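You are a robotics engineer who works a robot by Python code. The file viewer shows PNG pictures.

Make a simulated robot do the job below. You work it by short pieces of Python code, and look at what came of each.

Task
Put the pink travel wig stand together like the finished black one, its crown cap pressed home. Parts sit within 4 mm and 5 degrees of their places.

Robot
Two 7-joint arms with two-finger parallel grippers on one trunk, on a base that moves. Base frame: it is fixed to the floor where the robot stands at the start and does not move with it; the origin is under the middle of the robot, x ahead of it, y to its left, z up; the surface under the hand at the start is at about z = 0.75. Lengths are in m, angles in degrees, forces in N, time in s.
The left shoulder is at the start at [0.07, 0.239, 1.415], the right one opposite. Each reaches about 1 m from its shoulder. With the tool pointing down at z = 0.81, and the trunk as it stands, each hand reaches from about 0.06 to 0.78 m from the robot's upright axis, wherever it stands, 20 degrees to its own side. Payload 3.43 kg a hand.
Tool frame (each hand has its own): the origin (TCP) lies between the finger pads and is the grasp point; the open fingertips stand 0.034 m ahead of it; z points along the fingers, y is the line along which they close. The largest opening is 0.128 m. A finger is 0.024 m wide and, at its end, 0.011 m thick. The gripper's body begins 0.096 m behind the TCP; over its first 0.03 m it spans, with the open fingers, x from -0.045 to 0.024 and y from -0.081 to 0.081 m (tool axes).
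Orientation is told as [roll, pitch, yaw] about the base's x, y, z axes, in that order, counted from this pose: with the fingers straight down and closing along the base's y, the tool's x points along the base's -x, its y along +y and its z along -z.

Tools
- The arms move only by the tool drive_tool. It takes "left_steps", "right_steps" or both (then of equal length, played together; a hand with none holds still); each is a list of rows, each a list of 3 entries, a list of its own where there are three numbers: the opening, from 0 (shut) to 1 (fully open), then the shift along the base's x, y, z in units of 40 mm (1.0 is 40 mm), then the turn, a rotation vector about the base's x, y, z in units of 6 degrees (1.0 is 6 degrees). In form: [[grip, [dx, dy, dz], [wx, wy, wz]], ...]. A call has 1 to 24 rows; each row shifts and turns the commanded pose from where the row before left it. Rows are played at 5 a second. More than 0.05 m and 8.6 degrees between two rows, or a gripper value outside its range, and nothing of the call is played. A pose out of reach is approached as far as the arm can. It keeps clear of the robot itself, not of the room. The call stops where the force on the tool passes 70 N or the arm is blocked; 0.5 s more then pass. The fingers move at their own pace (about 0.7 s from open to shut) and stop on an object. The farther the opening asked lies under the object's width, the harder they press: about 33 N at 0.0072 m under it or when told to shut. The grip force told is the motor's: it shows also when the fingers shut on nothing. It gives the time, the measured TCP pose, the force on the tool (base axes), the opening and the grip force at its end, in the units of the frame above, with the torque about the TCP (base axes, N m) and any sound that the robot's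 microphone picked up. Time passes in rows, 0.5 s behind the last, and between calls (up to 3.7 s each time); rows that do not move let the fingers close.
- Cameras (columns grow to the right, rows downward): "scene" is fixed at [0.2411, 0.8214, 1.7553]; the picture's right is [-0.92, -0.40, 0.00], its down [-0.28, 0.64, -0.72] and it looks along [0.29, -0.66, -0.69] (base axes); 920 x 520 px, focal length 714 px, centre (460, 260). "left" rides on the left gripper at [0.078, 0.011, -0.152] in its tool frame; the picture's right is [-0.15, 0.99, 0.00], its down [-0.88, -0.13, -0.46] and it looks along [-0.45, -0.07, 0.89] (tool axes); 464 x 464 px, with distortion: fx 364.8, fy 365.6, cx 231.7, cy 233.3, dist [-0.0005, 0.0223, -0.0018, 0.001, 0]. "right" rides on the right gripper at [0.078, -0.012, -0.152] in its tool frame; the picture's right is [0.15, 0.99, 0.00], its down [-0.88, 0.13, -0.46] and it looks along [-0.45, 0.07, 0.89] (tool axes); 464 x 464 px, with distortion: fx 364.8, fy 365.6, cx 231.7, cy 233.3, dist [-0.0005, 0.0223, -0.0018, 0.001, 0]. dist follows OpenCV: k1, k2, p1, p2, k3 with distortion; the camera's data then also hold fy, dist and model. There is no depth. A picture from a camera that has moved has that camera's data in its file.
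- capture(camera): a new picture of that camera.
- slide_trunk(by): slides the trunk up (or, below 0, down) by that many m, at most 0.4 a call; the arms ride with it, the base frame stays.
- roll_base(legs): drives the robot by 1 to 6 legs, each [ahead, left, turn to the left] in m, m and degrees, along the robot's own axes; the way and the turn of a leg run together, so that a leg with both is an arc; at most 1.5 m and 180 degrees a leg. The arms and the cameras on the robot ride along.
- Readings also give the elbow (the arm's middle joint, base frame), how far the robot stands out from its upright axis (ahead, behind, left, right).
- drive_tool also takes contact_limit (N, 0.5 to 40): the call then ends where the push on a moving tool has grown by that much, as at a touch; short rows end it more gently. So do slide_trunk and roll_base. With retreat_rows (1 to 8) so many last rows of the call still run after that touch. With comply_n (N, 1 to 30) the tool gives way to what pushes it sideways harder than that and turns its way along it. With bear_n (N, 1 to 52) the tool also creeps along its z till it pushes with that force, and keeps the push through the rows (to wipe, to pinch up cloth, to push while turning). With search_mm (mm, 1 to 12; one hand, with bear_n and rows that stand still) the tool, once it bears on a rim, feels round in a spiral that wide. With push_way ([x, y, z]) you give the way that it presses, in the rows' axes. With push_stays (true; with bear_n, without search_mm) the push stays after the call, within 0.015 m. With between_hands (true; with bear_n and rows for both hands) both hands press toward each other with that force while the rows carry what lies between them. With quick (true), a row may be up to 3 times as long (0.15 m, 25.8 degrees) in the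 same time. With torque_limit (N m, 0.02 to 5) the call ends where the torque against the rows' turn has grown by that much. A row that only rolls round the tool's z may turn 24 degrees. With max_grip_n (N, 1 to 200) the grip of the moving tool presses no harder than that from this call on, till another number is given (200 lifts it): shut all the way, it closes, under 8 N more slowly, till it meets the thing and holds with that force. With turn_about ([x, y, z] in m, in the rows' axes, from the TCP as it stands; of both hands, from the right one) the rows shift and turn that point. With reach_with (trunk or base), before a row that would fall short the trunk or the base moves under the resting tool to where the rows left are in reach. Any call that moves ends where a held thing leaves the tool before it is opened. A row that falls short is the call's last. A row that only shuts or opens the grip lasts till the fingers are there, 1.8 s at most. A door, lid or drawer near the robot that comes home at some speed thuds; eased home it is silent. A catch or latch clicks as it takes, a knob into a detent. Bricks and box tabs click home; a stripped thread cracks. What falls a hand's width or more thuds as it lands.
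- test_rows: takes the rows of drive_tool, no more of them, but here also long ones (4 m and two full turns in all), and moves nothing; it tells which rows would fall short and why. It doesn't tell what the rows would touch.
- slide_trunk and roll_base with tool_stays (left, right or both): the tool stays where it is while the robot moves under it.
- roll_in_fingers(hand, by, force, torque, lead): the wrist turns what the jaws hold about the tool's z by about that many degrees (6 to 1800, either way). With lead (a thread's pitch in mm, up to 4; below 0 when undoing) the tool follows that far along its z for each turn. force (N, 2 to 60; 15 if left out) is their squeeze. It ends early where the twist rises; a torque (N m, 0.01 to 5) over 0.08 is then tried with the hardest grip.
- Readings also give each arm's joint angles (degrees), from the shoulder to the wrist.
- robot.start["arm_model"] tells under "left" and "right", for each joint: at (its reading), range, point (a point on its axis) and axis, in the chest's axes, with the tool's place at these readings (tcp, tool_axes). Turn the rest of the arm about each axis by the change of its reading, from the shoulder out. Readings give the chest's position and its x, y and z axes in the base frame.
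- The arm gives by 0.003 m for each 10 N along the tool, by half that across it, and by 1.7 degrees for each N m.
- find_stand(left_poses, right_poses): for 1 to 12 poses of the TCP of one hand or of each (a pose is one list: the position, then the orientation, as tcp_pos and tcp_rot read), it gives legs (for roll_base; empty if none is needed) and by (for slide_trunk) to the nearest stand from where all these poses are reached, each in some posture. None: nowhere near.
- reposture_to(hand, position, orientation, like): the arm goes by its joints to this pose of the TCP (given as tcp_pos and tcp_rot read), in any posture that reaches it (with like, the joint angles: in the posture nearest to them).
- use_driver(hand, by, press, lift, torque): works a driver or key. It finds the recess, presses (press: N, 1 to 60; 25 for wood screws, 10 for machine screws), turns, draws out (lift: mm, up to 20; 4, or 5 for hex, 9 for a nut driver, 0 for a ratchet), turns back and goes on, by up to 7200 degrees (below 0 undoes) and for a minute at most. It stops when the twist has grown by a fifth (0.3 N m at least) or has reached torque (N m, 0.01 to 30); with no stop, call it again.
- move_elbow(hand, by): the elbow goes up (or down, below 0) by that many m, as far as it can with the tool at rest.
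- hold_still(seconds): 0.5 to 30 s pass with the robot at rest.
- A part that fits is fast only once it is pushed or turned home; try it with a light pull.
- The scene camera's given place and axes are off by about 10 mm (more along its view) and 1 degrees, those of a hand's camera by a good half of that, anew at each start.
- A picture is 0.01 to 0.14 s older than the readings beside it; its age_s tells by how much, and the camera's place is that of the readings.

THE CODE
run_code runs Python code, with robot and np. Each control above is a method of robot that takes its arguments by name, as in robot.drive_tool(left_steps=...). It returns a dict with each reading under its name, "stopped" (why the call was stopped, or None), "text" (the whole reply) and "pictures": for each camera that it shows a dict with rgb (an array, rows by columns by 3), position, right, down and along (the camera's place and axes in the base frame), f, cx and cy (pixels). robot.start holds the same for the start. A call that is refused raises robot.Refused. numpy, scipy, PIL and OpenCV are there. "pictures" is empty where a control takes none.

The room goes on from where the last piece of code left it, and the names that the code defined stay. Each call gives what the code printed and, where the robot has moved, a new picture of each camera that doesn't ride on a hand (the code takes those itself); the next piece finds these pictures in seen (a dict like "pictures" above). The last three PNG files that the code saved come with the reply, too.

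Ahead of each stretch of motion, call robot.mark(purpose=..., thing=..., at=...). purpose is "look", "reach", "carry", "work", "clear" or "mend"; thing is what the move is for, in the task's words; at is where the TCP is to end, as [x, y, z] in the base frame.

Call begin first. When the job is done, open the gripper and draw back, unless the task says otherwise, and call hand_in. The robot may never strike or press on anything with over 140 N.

Request:
begin()

```text
The code runs in /workdir/runs/start0.
time: 0.0
left_tcp_pos: [0.7126, 0.1445, 1.0003]
left_tcp_rot: [0.1, 0.2, 0.1]
left_ft_force: [-0.4, 0.1, -1.2]
left_torque: [0.0, -0.04, -0.01]
left_grip_width: 0.1281
left_grasp_force: 0.1
left_joint angles: [55.8, 15.8, -50.7, 69.6, 48.5, -100.9, 37.9]
left_elbow: [0.427, 0.3349, 1.1963]
right_tcp_pos: [0.5008, -0.2425, 1.0098]
right_tcp_rot: [-0.1, 0.1, 0.1]
right_ft_force: [0.0, 0.0, -0.2]
right_torque: [0.01, 0.01, -0.01]
right_grip_width: 0.1282
right_grasp_force: 0.1
right_joint angles: [42.3, 43.5, -54.0, 118.1, 60.1, -103.7, 60.1]
right_elbow: [0.3068, -0.5149, 1.1839]
trunk travel left (down, up): [-0.895, 0.045]
robot x, y, heading: [-0.0017, 0.0028, -0.1]
stands out: [0.767, 0.299, 0.419, 0.599]
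chest position: [0.004, -0.0004, 1.4151]
chest axes: [[1.0, 0.0, -0.0042], [0.0, 1.0, 0.0007], [0.0042, -0.0007, 1.0]]
at 0 s; pictures: scene
```

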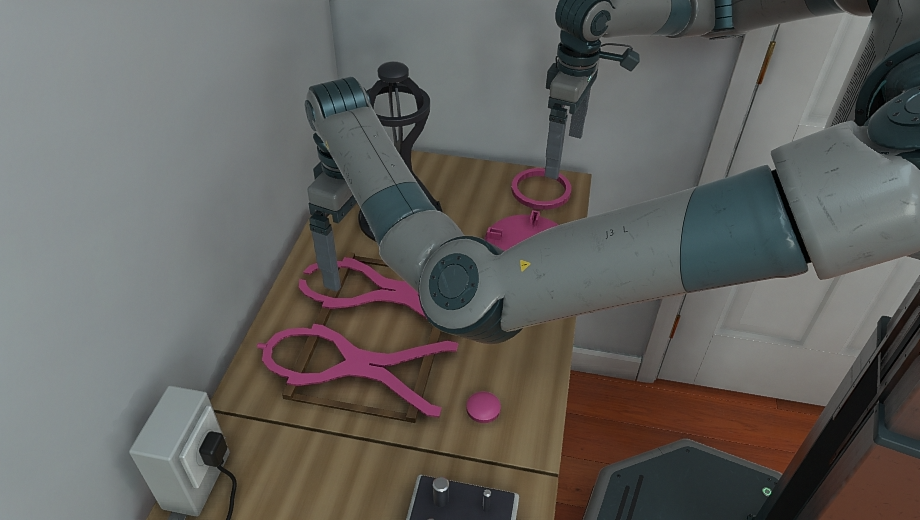

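```python
from PIL import Image
import cv2, json
def save(p,name,scale=1,crop=None):
    im=Image.fromarray(p['rgb'])
    if crop: im=im.crop(crop)
    if scale!=1: im=im.resize((int(im.width*scale),int(im.height*scale)),Image.LANCZOS)
    im.save(name)
print({k:v for k,v in robot.start.items() if k not in('pictures','text')})
P={}
for c in ['left','right','scene']:
    r=robot.capture(camera=c)
    p=r['pictures'][c]; P[c+'0']=p
    print({k:v for k,v in p.items() if k!='rgb'})
save(P['left0'],'l.png',2);save(P['right0'],'r.png',2);save(P['scene0'],'s.png',3,(230,40,630,460))
```

```text
{'stopped': None, 'time': 0.0, 'left_tcp_pos': [0.7126, 0.1445, 1.0003], 'left_tcp_rot': [0.1, 0.2, 0.1], 'left_ft_force': [-0.4, 0.1, -1.2], 'left_torque': [0.0, -0.04, -0.01], 'left_grip_width': 0.1281, 'left_grasp_force': 0.1, 'left_joint angles': [55.8, 15.8, -50.7, 69.6, 48.5, -100.9, 37.9], 'left_elbow': [0.427, 0.3349, 1.1963], 'right_tcp_pos': [0.5008, -0.2425, 1.0098], 'right_tcp_rot': [-0.1, 0.1, 0.1], 'right_ft_force': [0.0, 0.0, -0.2], 'right_torque': [0.01, 0.01, -0.01], 'right_grip_width': 0.1282, 'right_grasp_force': 0.1, 'right_joint angles': [42.3, 43.5, -54.0, 118.1, 60.1, -103.7, 60.1], 'right_elbow': [0.3068, -0.5149, 1.1839], 'trunk travel left (down, up)': [-0.895, 0.045], 'robot x, y, heading': [-0.0017, 0.0028, -0.1], 'stands out': [0.767, 0.299, 0.419, 0.599], 'chest position': [0.004, -0.0004, 1.4151], 'chest axes': [[1.0, 0.0, -0.0042], [0.0, 1.0, 0.0007], [0.0042, -0.0007, 1.0]], 'arm_model': {'left': {'at': [55.8, 15.76, -50.74, 69.57, 48.55, -100.87, 37.92], 'range': [[-66.0, 170.0], [-23.0, 147.0], [-147.0, 147.0], [2.0, 144.0], [-164.0, 164.0], [-115.0, 115.0], [-172.0, 172.0]], 'point': [[0.064, 0.1643, 0.0005], [0.064, 0.2404, 0.0005], [0.1666, 0.2753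, -0.0686], [0.4232, 0.3323, -0.2166], [0.5249, 0.2841, -0.2167], [0.7019, 0.146, -0.1722], [0.7023, 0.146, -0.2272]], 'axis': [[0.0, -1.0, 0.0007], [0.5585, 0.0006, 0.8295], [-0.7983, -0.2713, 0.5377], [-0.2899, -0.6095, -0.7379], [-0.7734, 0.6033, -0.1946], [-0.6145, -0.7889, -0.0041], [-0.0074, 0.0005, 1.0]], 'slides': [False, False, False, False, False, False, False], 'tcp': [0.7037, 0.1459, -0.4082], 'tool_axes': [[-1.0, -0.0001, -0.0074], [-0.0001, 1.0, -0.0005], [0.0074, -0.0005, -1.0]]}, 'right': {'at': [42.31, 43.46, -54.0, 118.05, 60.14, -103.7, 60.05], 'range': [[-66.0, 170.0], [-23.0, 147.0], [-147.0, 147.0], [2.0, 144.0], [-164.0, 164.0], [-115.0, 115.0], [-172.0, 172.0]], 'point': [[0.064, -0.1623, 0.0007], [0.064, -0.2385, 0.0008], [0.1271, -0.3269, -0.0679], [0.3007, -0.5141, -0.2285], [0.3793, -0.4342, -0.2182], [0.49, -0.2415, -0.1633], [0.4904, -0.2416, -0.2183]], 'axis': [[0.0, -1.0, 0.0007], [-0.7366, -0.0005, -0.6763], [0.4909, -0.6882, -0.5342], [0.3226, -0.426, 0.8452], [0.4833, 0.8419, 0.2399], [0.8664, -0.4993, 0.0068], [0.0074, -0.0006, -1.0]], 'slides': [False, False, False, False, False, False, False], 'tcp': [0.4917, -0.2417, -0.3993], 'tool_axes': [[-1.0, 0.0001, -0.0074], [0.0001, 1.0, -0.0006], [0.0074, -0.0006, -1.0]]}}}
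{'position': array([0.6358, 0.1562, 1.1538]), 'right': array([1.455e-01, 9.893e-01, 5.000e-04]), 'down': array([ 0.8813, -0.1298,  0.4545]), 'along': array([ 0.4497, -0.0657, -0.8908]), 'f': 364.8, 'cx': 231.7, 'cy': 233.3, 'fy': 365.6, 'dist': array([-0.0005,  0.0223, -0.0018,  0.001 ,  0.    ]), 'model': 'radial', 'age_s': 0.015}
{'position': array([ 0.4227, -0.2546,  1.1623]), 'right': array([-1.455e-01,  9.893e-01,  2.000e-04]), 'down': array([0.8805, 0.1294, 0.456 ]), 'along': array([ 0.4511,  0.0665, -0.8899]), 'f': 364.8, 'cx': 231.7, 'cy': 233.3, 'fy': 365.6, 'dist': array([-0.0005,  0.0223, -0.0018,  0.001 ,  0.    ]), 'model': 'radial', 'age_s': 0.044}
{'position': array([0.2411, 0.8214, 1.7553]), 'right': array([-0.9174, -0.3979,  0.    ]), 'down': array([-0.2756,  0.6356, -0.7212]), 'along': array([ 0.287 , -0.6616, -0.6928]), 'f': 714.3, 'cx': 460.0, 'cy': 260.0, 'age_s': 0.044}
at 0 s; pictures: l.png, r.png, s.png
```

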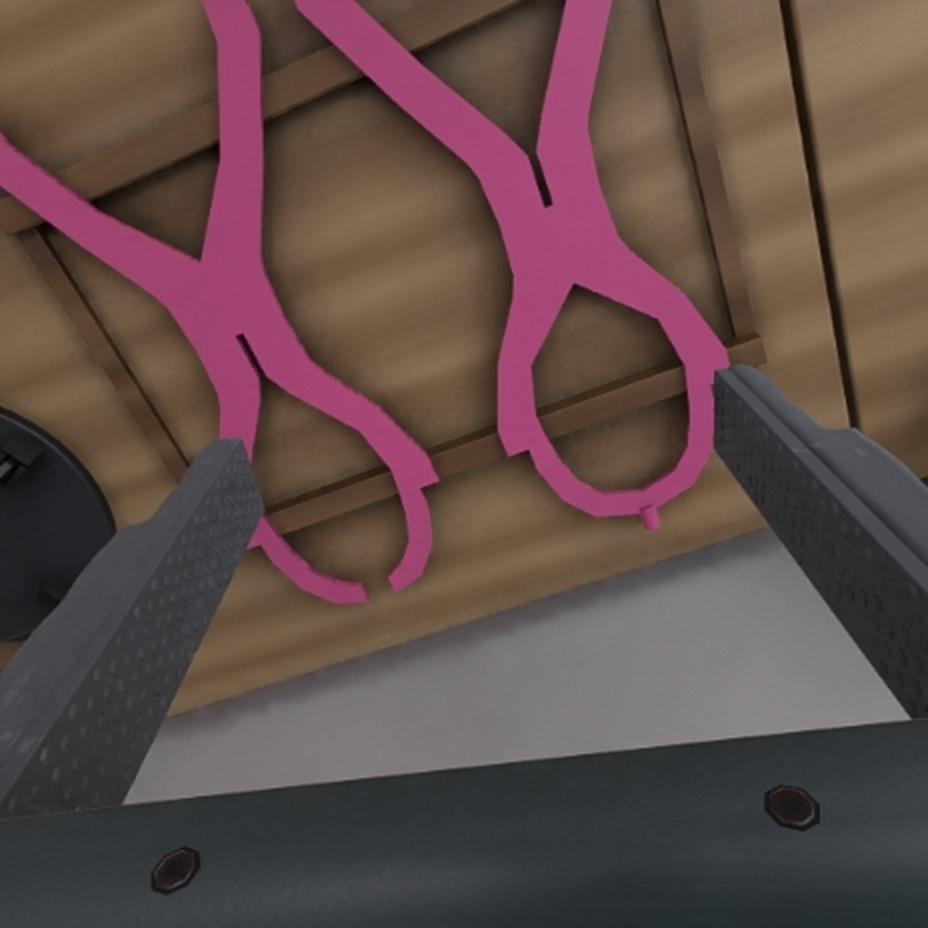

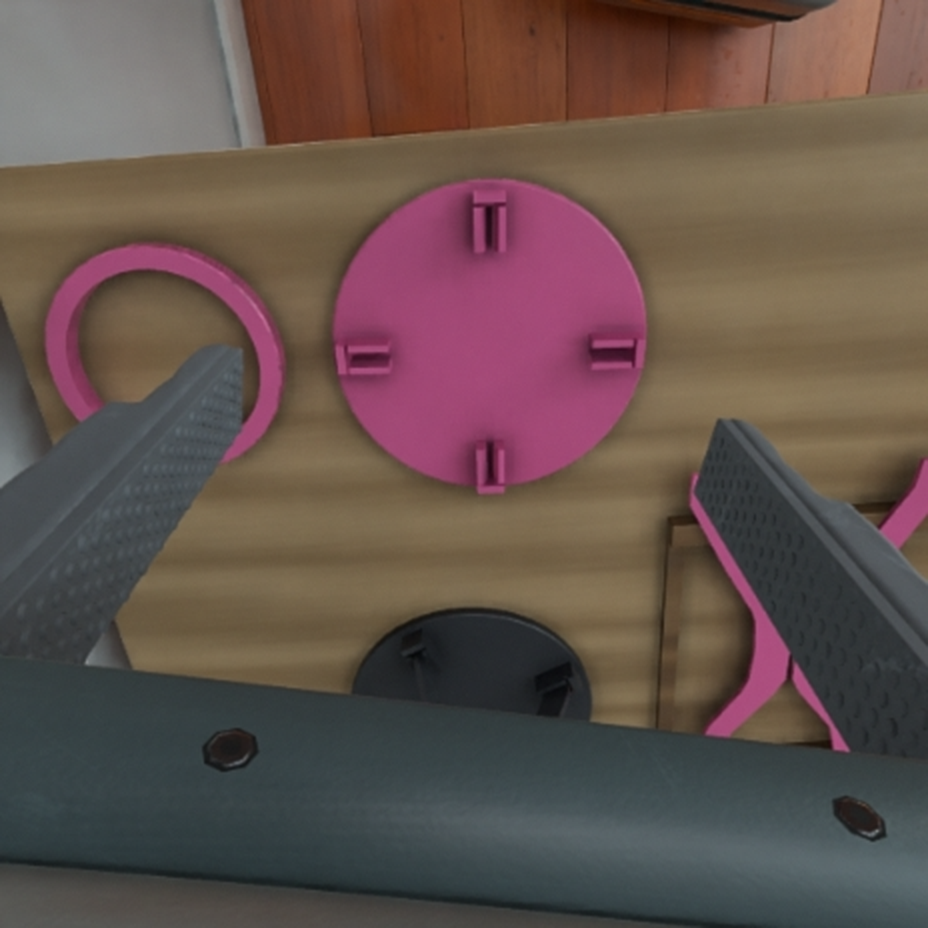

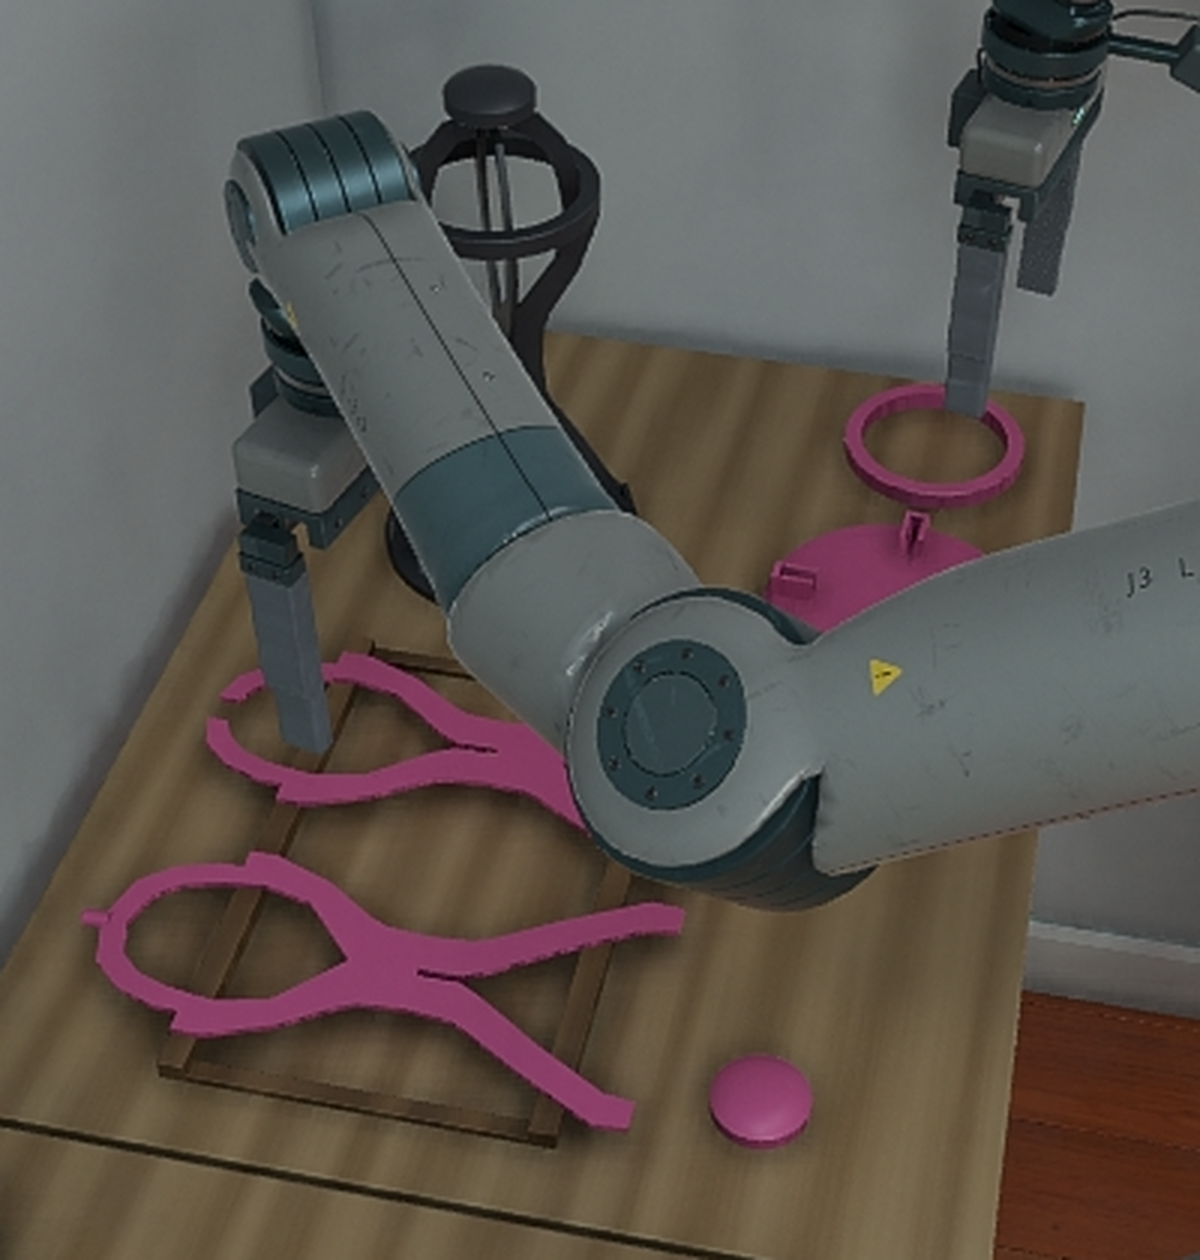

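```python
from scipy.spatial.transform import Rotation as Rot
from PIL import ImageDraw
np.set_printoptions(precision=4,suppress=True,linewidth=150)
def Kof(p): return np.array([[p['f'],0,p['cx']],[0,p.get('fy',p['f']),p['cy']],[0,0,1.]])
def Rof(p):
    R=np.array([p['right'],p['down'],p['along']],float).T
    u,s,v=np.linalg.svd(R); return u@v
def ray(p,uv):
    d=np.array(p.get('dist',np.zeros(5)),float)
    n=cv2.undistortPoints(np.array([[uv]],float),Kof(p),d)[0,0]
    v=Rof(p)@np.array([n[0],n[1],1.]); return np.array(p['position'],float),v/np.linalg.norm(v)
def onz(p,uv,z):
    o,v=ray(p,uv); return o+v*(z-o[2])/v[2]
def proj(p,X):
    X=np.atleast_2d(np.array(X,float)); Xc=(X-p['position'])@Rof(p)
    uv,_=cv2.projectPoints(Xc,np.zeros(3),np.zeros(3),Kof(p),np.array(p.get('dist',np.zeros(5)),float)); return uv[:,0]
def tri(obs):
    A=np.zeros((3,3));b=np.zeros(3);rs=[ray(p,uv) for p,uv in obs]
    for o,v in rs:
        M=np.eye(3)-np.outer(v,v);A+=M;b+=M@o
    X=np.linalg.solve(A,b); return X,[round(float(np.linalg.norm(np.cross(X-o,v))*1000),1) for o,v in rs]
def zoom(p,name,box,s,pts=None,step=10,gain=1.0):
    im=Image.fromarray(np.clip(p['rgb'].astype(float)*gain,0,255).astype(np.uint8)).crop(box); im=im.resize((im.width*s,im.height*s),Image.BICUBIC)
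    d=ImageDraw.Draw(im)
    for x in range((box[0]//step+1)*step,box[2],step):
        X=(x-box[0]+.5)*s; d.line([X,0,X,8],fill='yellow'); d.text((X+2,8),str(x),fill='yellow')
    for y in range((box[1]//step+1)*step,box[3],step):
        Y=(y-box[1]+.5)*s; d.line([0,Y,8,Y],fill='yellow'); d.text((10,Y-5),str(y),fill='yellow')
    if pts is not None:
        for u,v in pts:
            X=(u-box[0]+.5)*s;Y=(v-box[1]+.5)*s; d.ellipse([X-2,Y-2,X+2,Y+2],fill='lime')
    im.save(name)
zoom(P['scene0'],'a.png',(245,240,515,435),5)
zoom(P['scene0'],'b.png',(350,50,460,250),6,gain=2)
zoom(P['right0'],'c.png',(155,80,335,255),6)
```

```text
at 0 s; pictures: a.png, b.png, c.png
```

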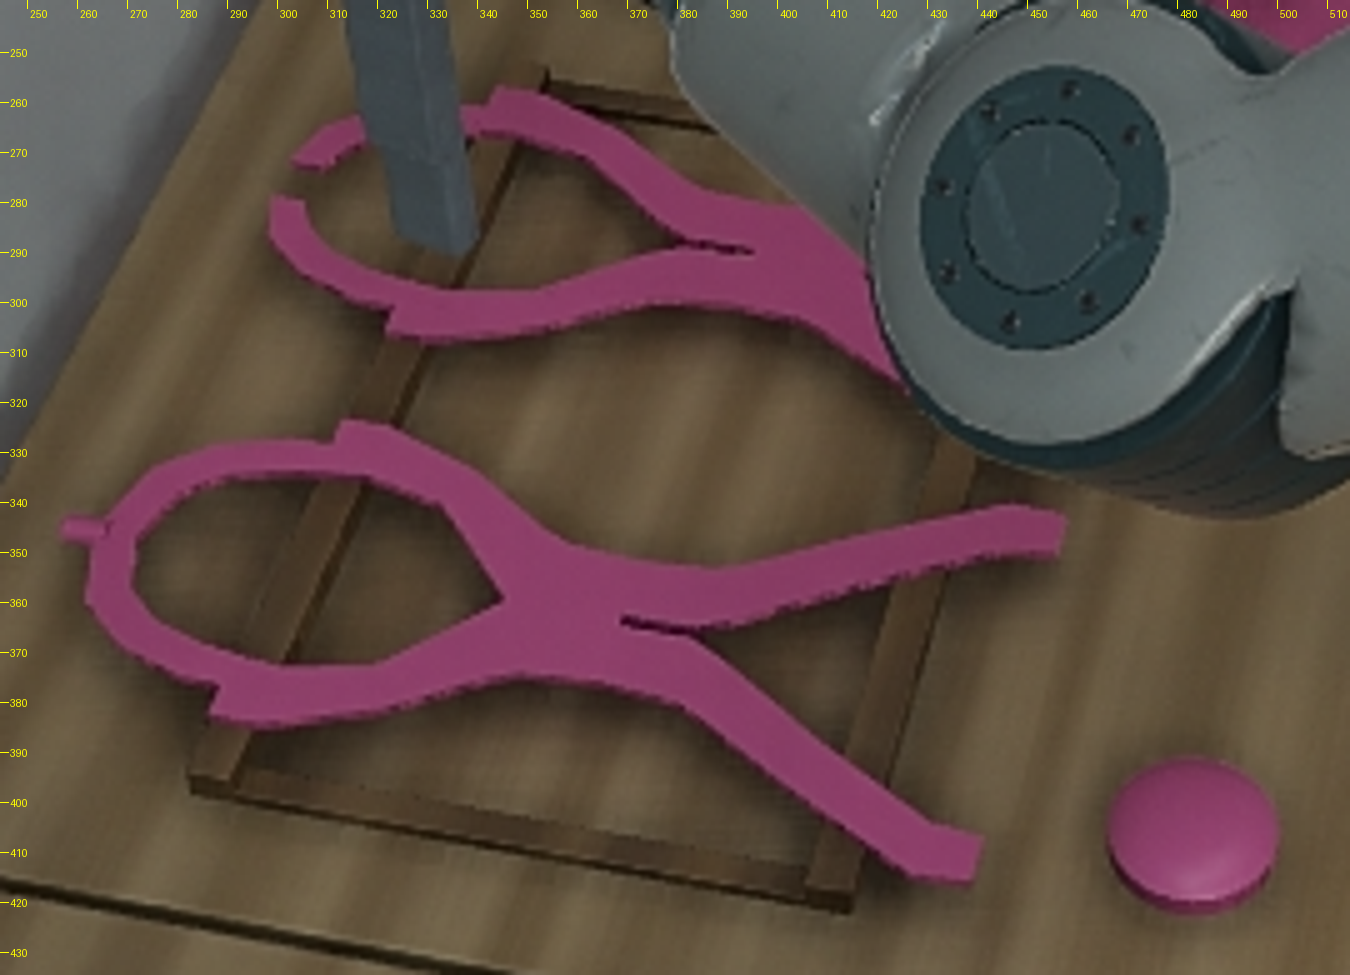

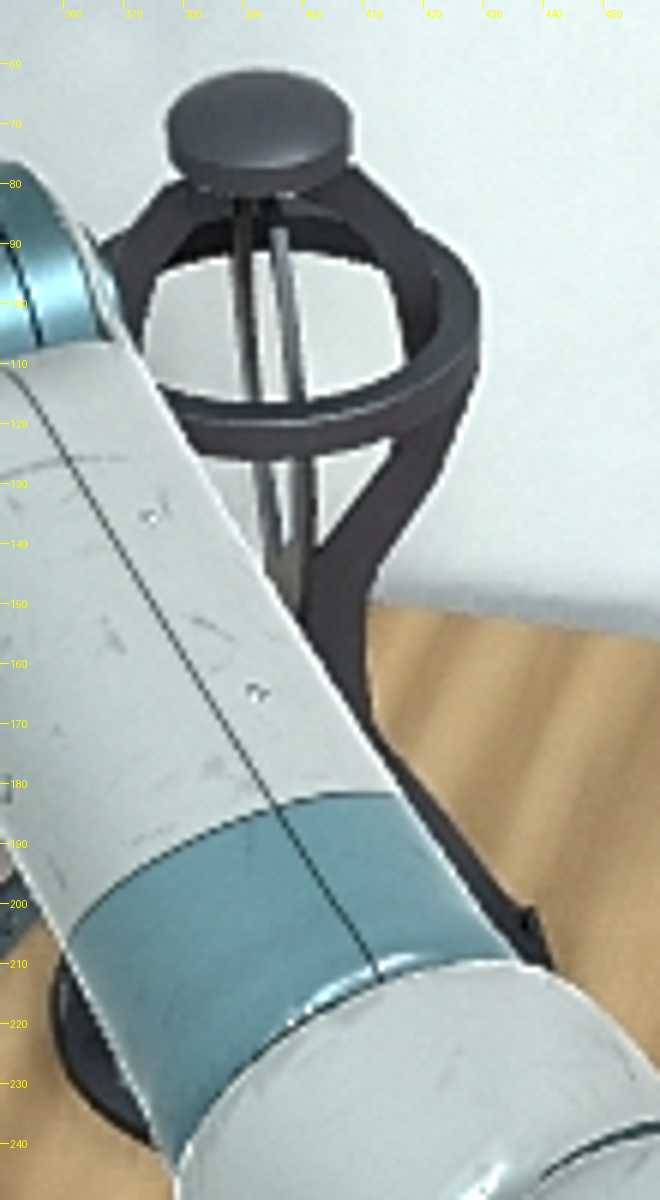

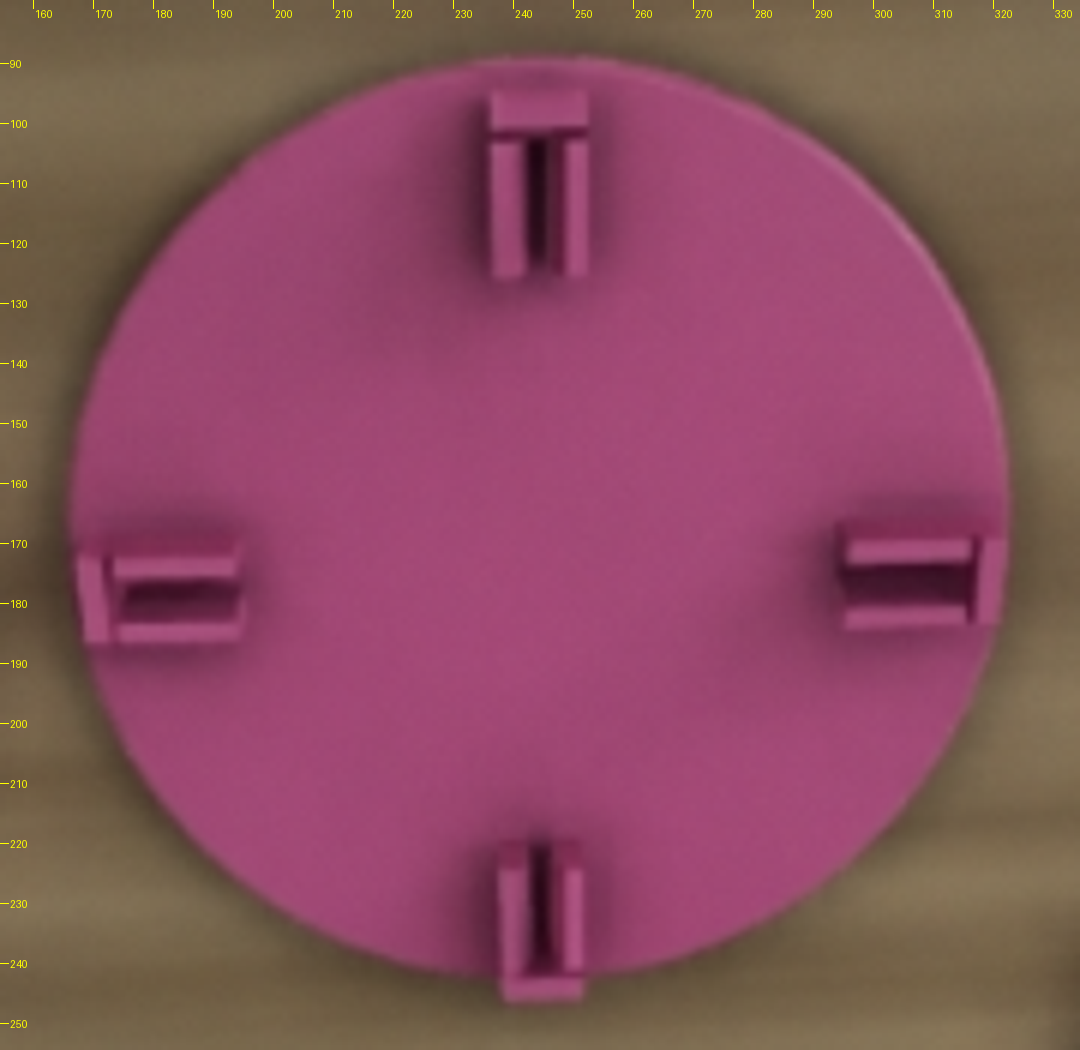

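```python
zoom(P['left0'],'a.png',(0,0,240,320),4)
zoom(P['left0'],'b.png',(140,0,400,280),4)
zoom(P['scene0'],'c.png',(470,150,600,270),8)
```

```text
at 0 s; pictures: a.png, b.png, c.png
```

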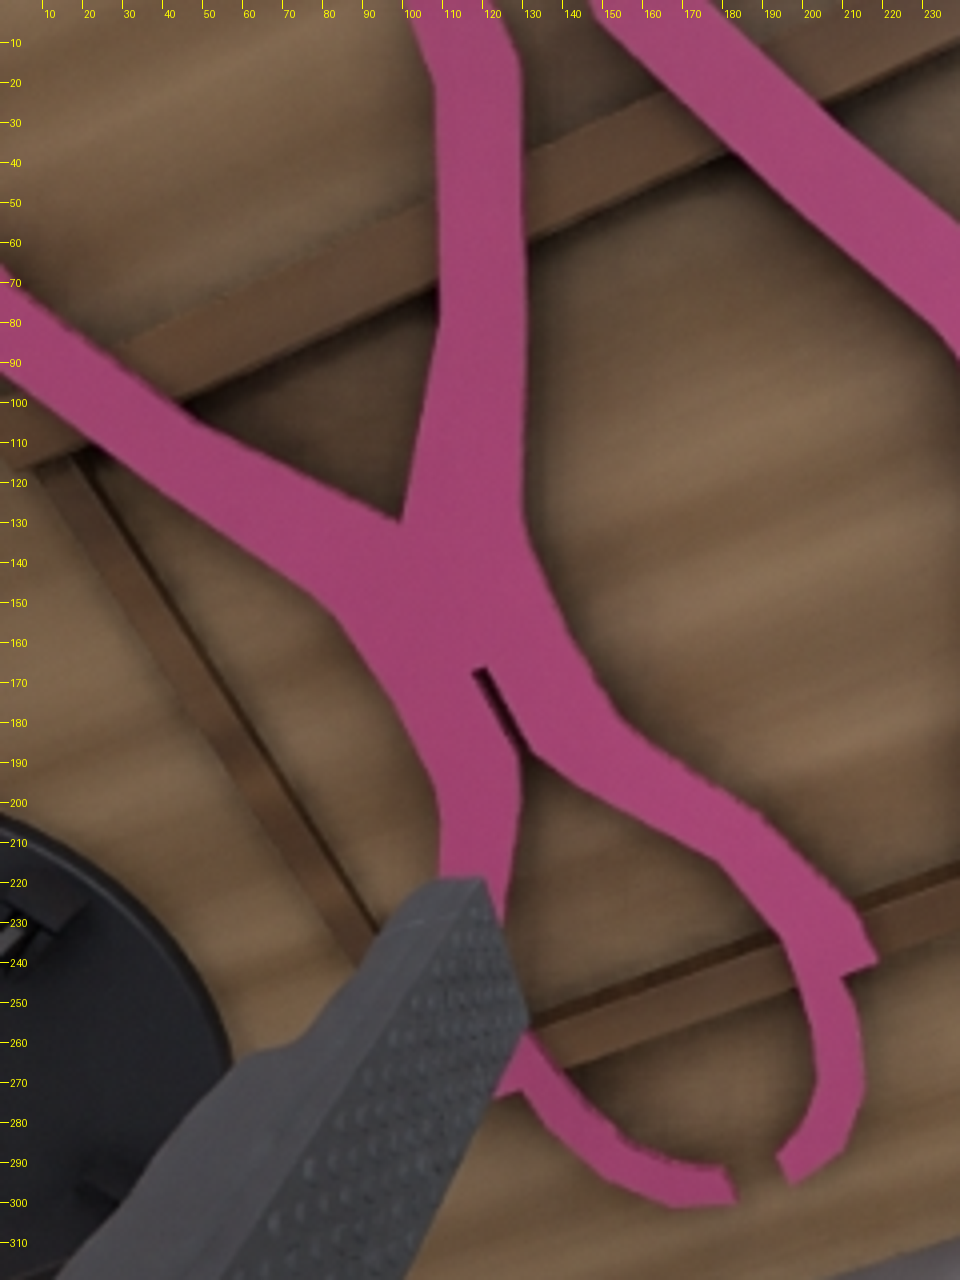

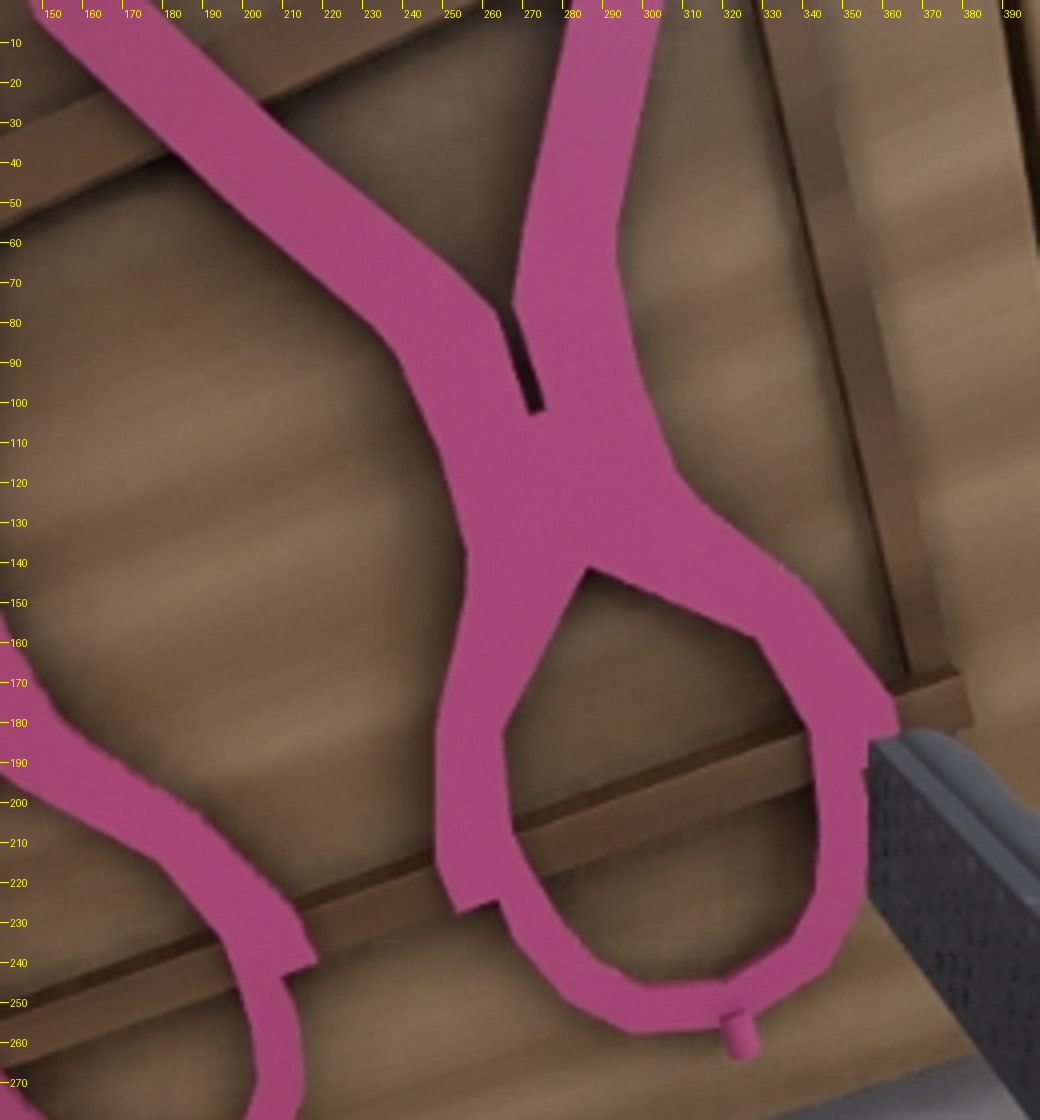

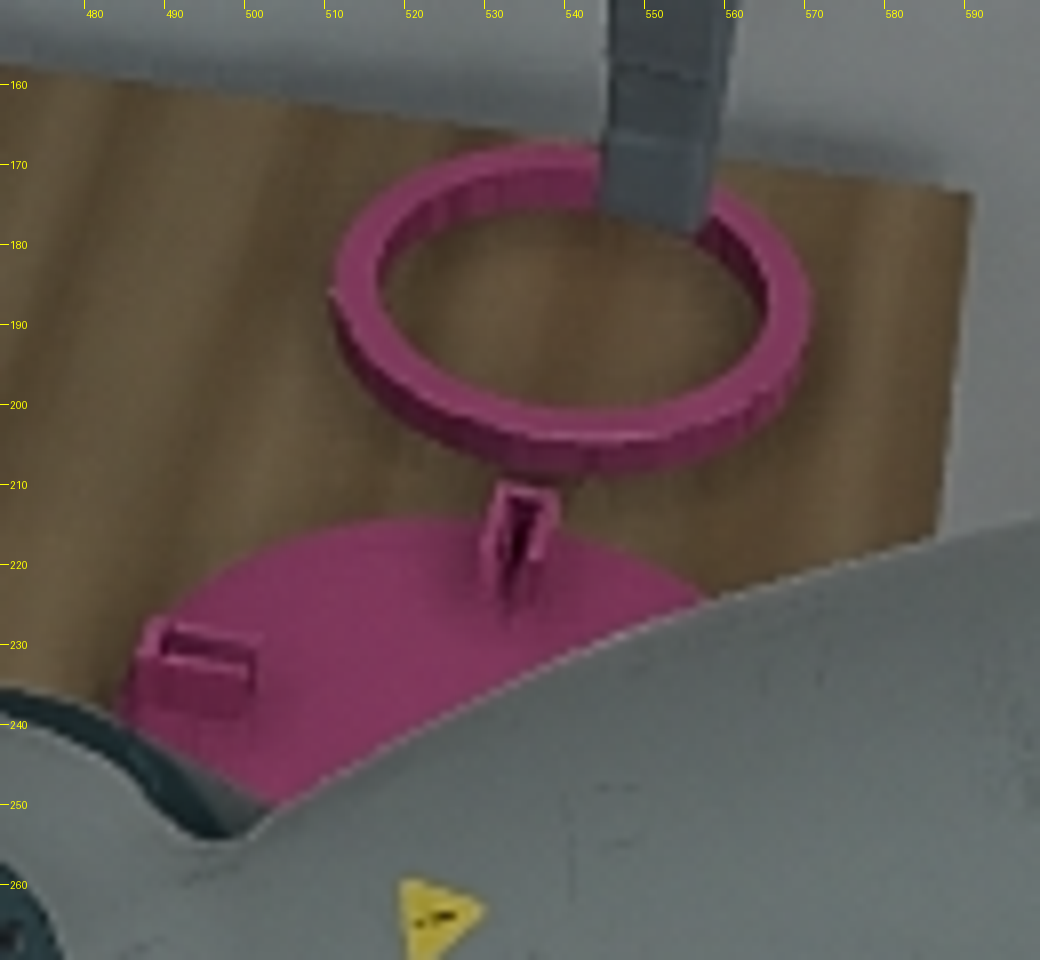

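```python
L,S,Rr=P['left0'],P['scene0'],P['right0']
pairs={'B_vee':((286.3,141),(345,359.5)),'B_slotend':((273.3,102),(368.5,363.3)),'B_shL':((253.5,227.2),(312.5,323.3)),'B_peg':((325.5,263),(257,345)),
'A_slotend':((119,166.3),(395,289.7)),'A_shR':((219,240),(321.7,305)),'A_tipR':((196.7,295.7),(299,278.5)),'A_tipL':((183.7,299.7),(302.5,272))}
for k,(a,b) in pairs.items(): print(k,*tri([(L,a),(S,b)]))
for k,(a,b) in {'sock+x':((245,244),(488,229)),'sock-y':((169.5,179),(535,210.3))}.items(): print(k,*tri([(Rr,a),(S,b)]))
def ortho(p,z,x0,x1,y0,y1,res):
    xs=np.arange(x1,x0,-res); ys=np.arange(y1,y0,-res)
    X,Y=np.meshgrid(xs,ys,indexing='ij'); W=np.stack([X,Y,np.full_like(X,z)],-1).reshape(-1,3)
    Xc=(W-p['position'])@Rof(p); x=Xc[:,0]/Xc[:,2]; y=Xc[:,1]/Xc[:,2]
    k1,k2,p1,p2,k3=p.get('dist',np.zeros(5)); r2=x*x+y*y; f=1+k1*r2+k2*r2*r2
    xd=x*f+2*p1*x*y+p2*(r2+2*x*x); yd=y*f+p1*(r2+2*y*y)+2*p2*x*y
    u=xd*p['f']+p['cx']; v=yd*p.get('fy',p['f'])+p['cy']; u[Xc[:,2]<0]=-10
    img=cv2.remap(p['rgb'],u.reshape(X.shape).astype(np.float32),v.reshape(X.shape).astype(np.float32),cv2.INTER_CUBIC)
    return img
def orthosave(p,name,z,x0,x1,y0,y1,res,step=0.05):
    im=Image.fromarray(ortho(p,z,x0,x1,y0,y1,res)); d=ImageDraw.Draw(im,'RGBA')
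    for x in np.arange(np.ceil(x0/step)*step,x1,step):
        r=(x1-x)/res; d.line([0,r,im.width,r],fill=(255,255,0,70)); d.text((2,r),'%.3f'%x,fill='yellow')
    for y in np.arange(np.ceil(y0/step)*step,y1,step):
        c=(y1-y)/res; d.line([c,0,c,im.height],fill=(255,255,0,70)); d.text((c,2),'%.3f'%y,fill='yellow')
    im.save(name)
orthosave(S,'a.png',0.76,0.35,1.05,-0.65,0.5,0.001)
orthosave(L,'b.png',0.775,0.5,1.05,-0.25,0.4,0.0007)
orthosave(Rr,'c.png',0.765,0.35,0.95,-0.65,0.1,0.0007)
```

```text
B_vee [0.7269 0.1982 0.7841] [0.6, 0.6]
B_slotend [0.6876 0.1885 0.7823] [1.4, 1.4]
B_shL [0.8163 0.1545 0.7905] [1.0, 1.0]
B_peg [0.8795 0.2332 0.7857] [2.3, 2.3]
A_slotend [0.7224 0.0259 0.7934] [3.9, 3.9]
A_shR [0.8217 0.1148 0.7974] [0.2, 0.2]
A_tipR [0.8927 0.0763 0.8   ] [1.5, 1.5]
A_tipL [0.8951 0.0601 0.8015] [1.4, 1.4]
sock+x [ 0.625  -0.2092  0.7877] [0.7, 0.7]
sock-y [ 0.5566 -0.3018  0.79  ] [0.3, 0.3]
at 0 s; pictures: a.png, b.png, c.png
```

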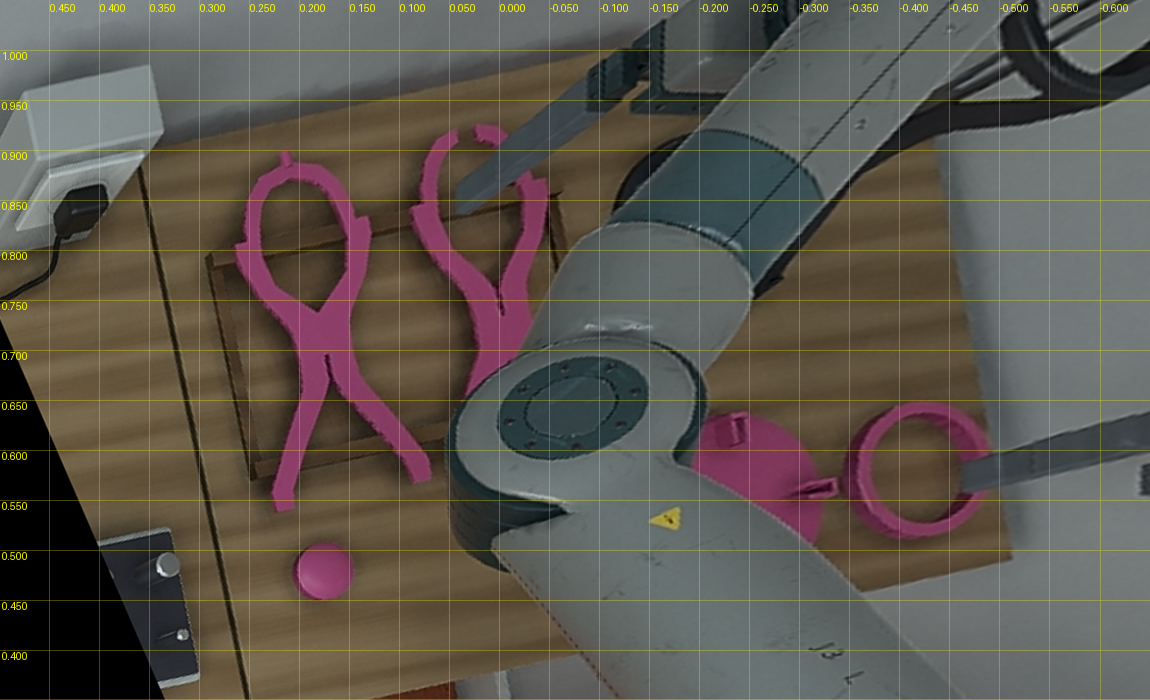

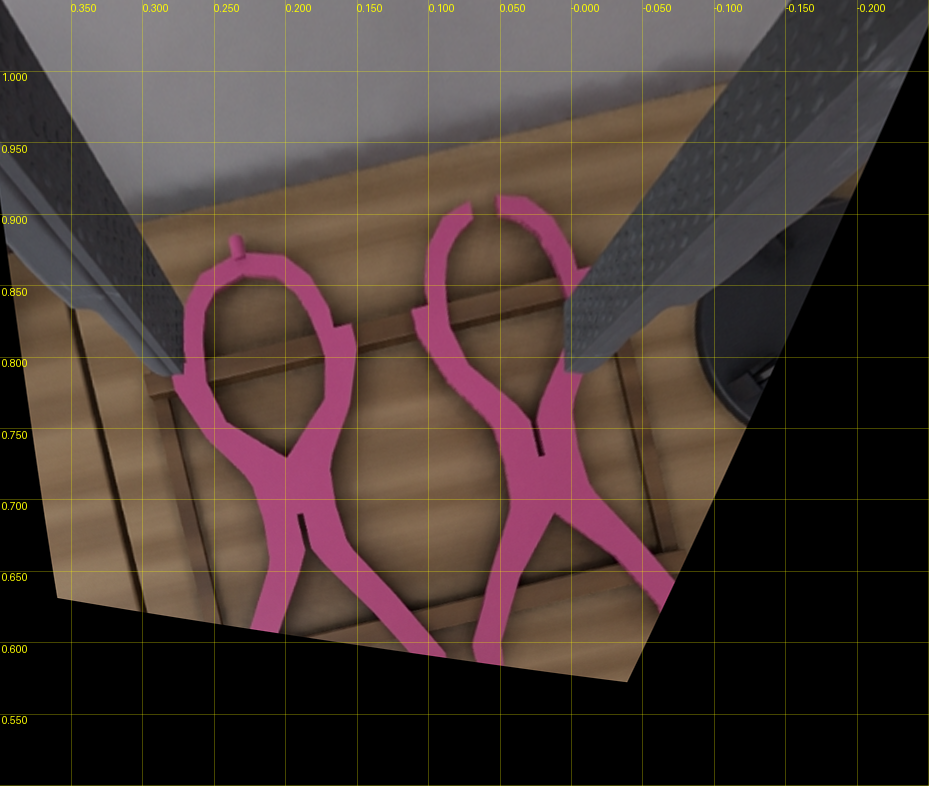

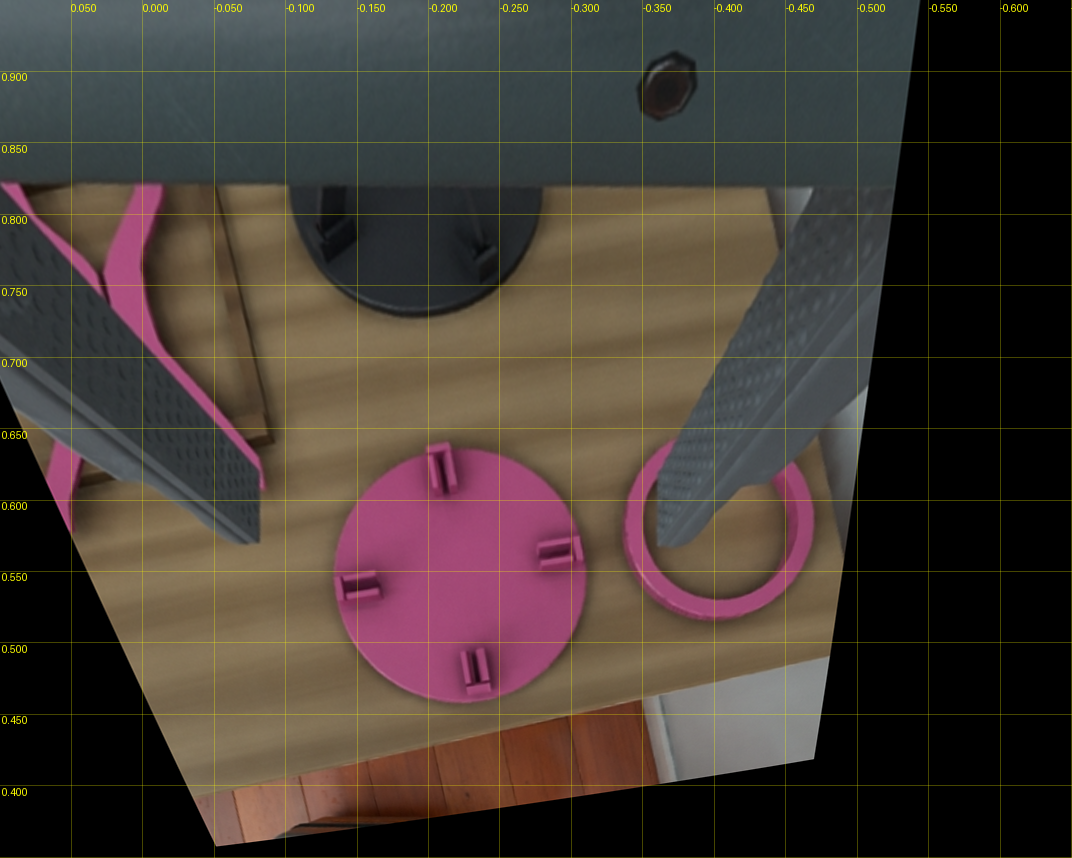

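```python
R0=np.diag([-1.,1,-1])
def Rtool(rpy): return Rot.from_euler('xyz',rpy,degrees=True).as_matrix()@R0
def rpy_of(R): return Rot.from_matrix(R@R0.T).as_euler('xyz',degrees=True)
st=robot.start
r=robot.capture(camera='left'); print({k:v for k,v in r.items() if k not in('pictures',)})
tips=np.array([[sx*0.012,sy*w,0.034] for sx in(-1,1) for sy in (-1,1) for w in (0.064,0.075)])
allp=[]
for h,p,n in(('left',L,'a.png'),('right',Rr,'b.png')):
    W=tips@Rtool(st[h+'_tcp_rot']).T+st[h+'_tcp_pos']; allp+=list(W)
    zoom(p,n,(80,150,400,290),4,proj(p,W),gain=1.5)
    Rt=Rtool(st[h+'_tcp_rot']); print(h,Rt.T@(p['position']-st[h+'_tcp_pos']),Rt.T@Rof(p))
zoom(S,'c.png',(290,100,610,310),4,proj(S,np.array(allp)),gain=1.5)
print('baseboard',onz(Rr,(132,70),0),onz(Rr,(122,5),0), 'robot base front',onz(Rr,(380,12),0.1))
print(onz(S,(572,370),0),onz(S,(640,381),0),onz(S,(820,405),0))
```

```text
{'stopped': None, 'text': 'taken', 'taken': ''}
left [ 0.0773  0.0121 -0.1532] [[-0.1472 -0.8794 -0.4527]
 [ 0.9891 -0.1306 -0.068 ]
 [ 0.0007 -0.4578  0.8891]]
right [ 0.0784 -0.0122 -0.1523] [[ 0.1438 -0.8799 -0.4528]
 [ 0.9896  0.1271  0.0673]
 [-0.0017 -0.4578  0.8891]]
baseboard [ 0.528  -0.5322  0.    ] [ 0.3722 -0.5616  0.    ] robot base front [0.2994 0.099  0.1   ]
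[ 0.461  -0.5458 -0.    ] [ 0.2607 -0.5877  0.    ] [-0.2428 -0.7121  0.    ]
at 0 s; pictures: a.png, b.png, c.png
```

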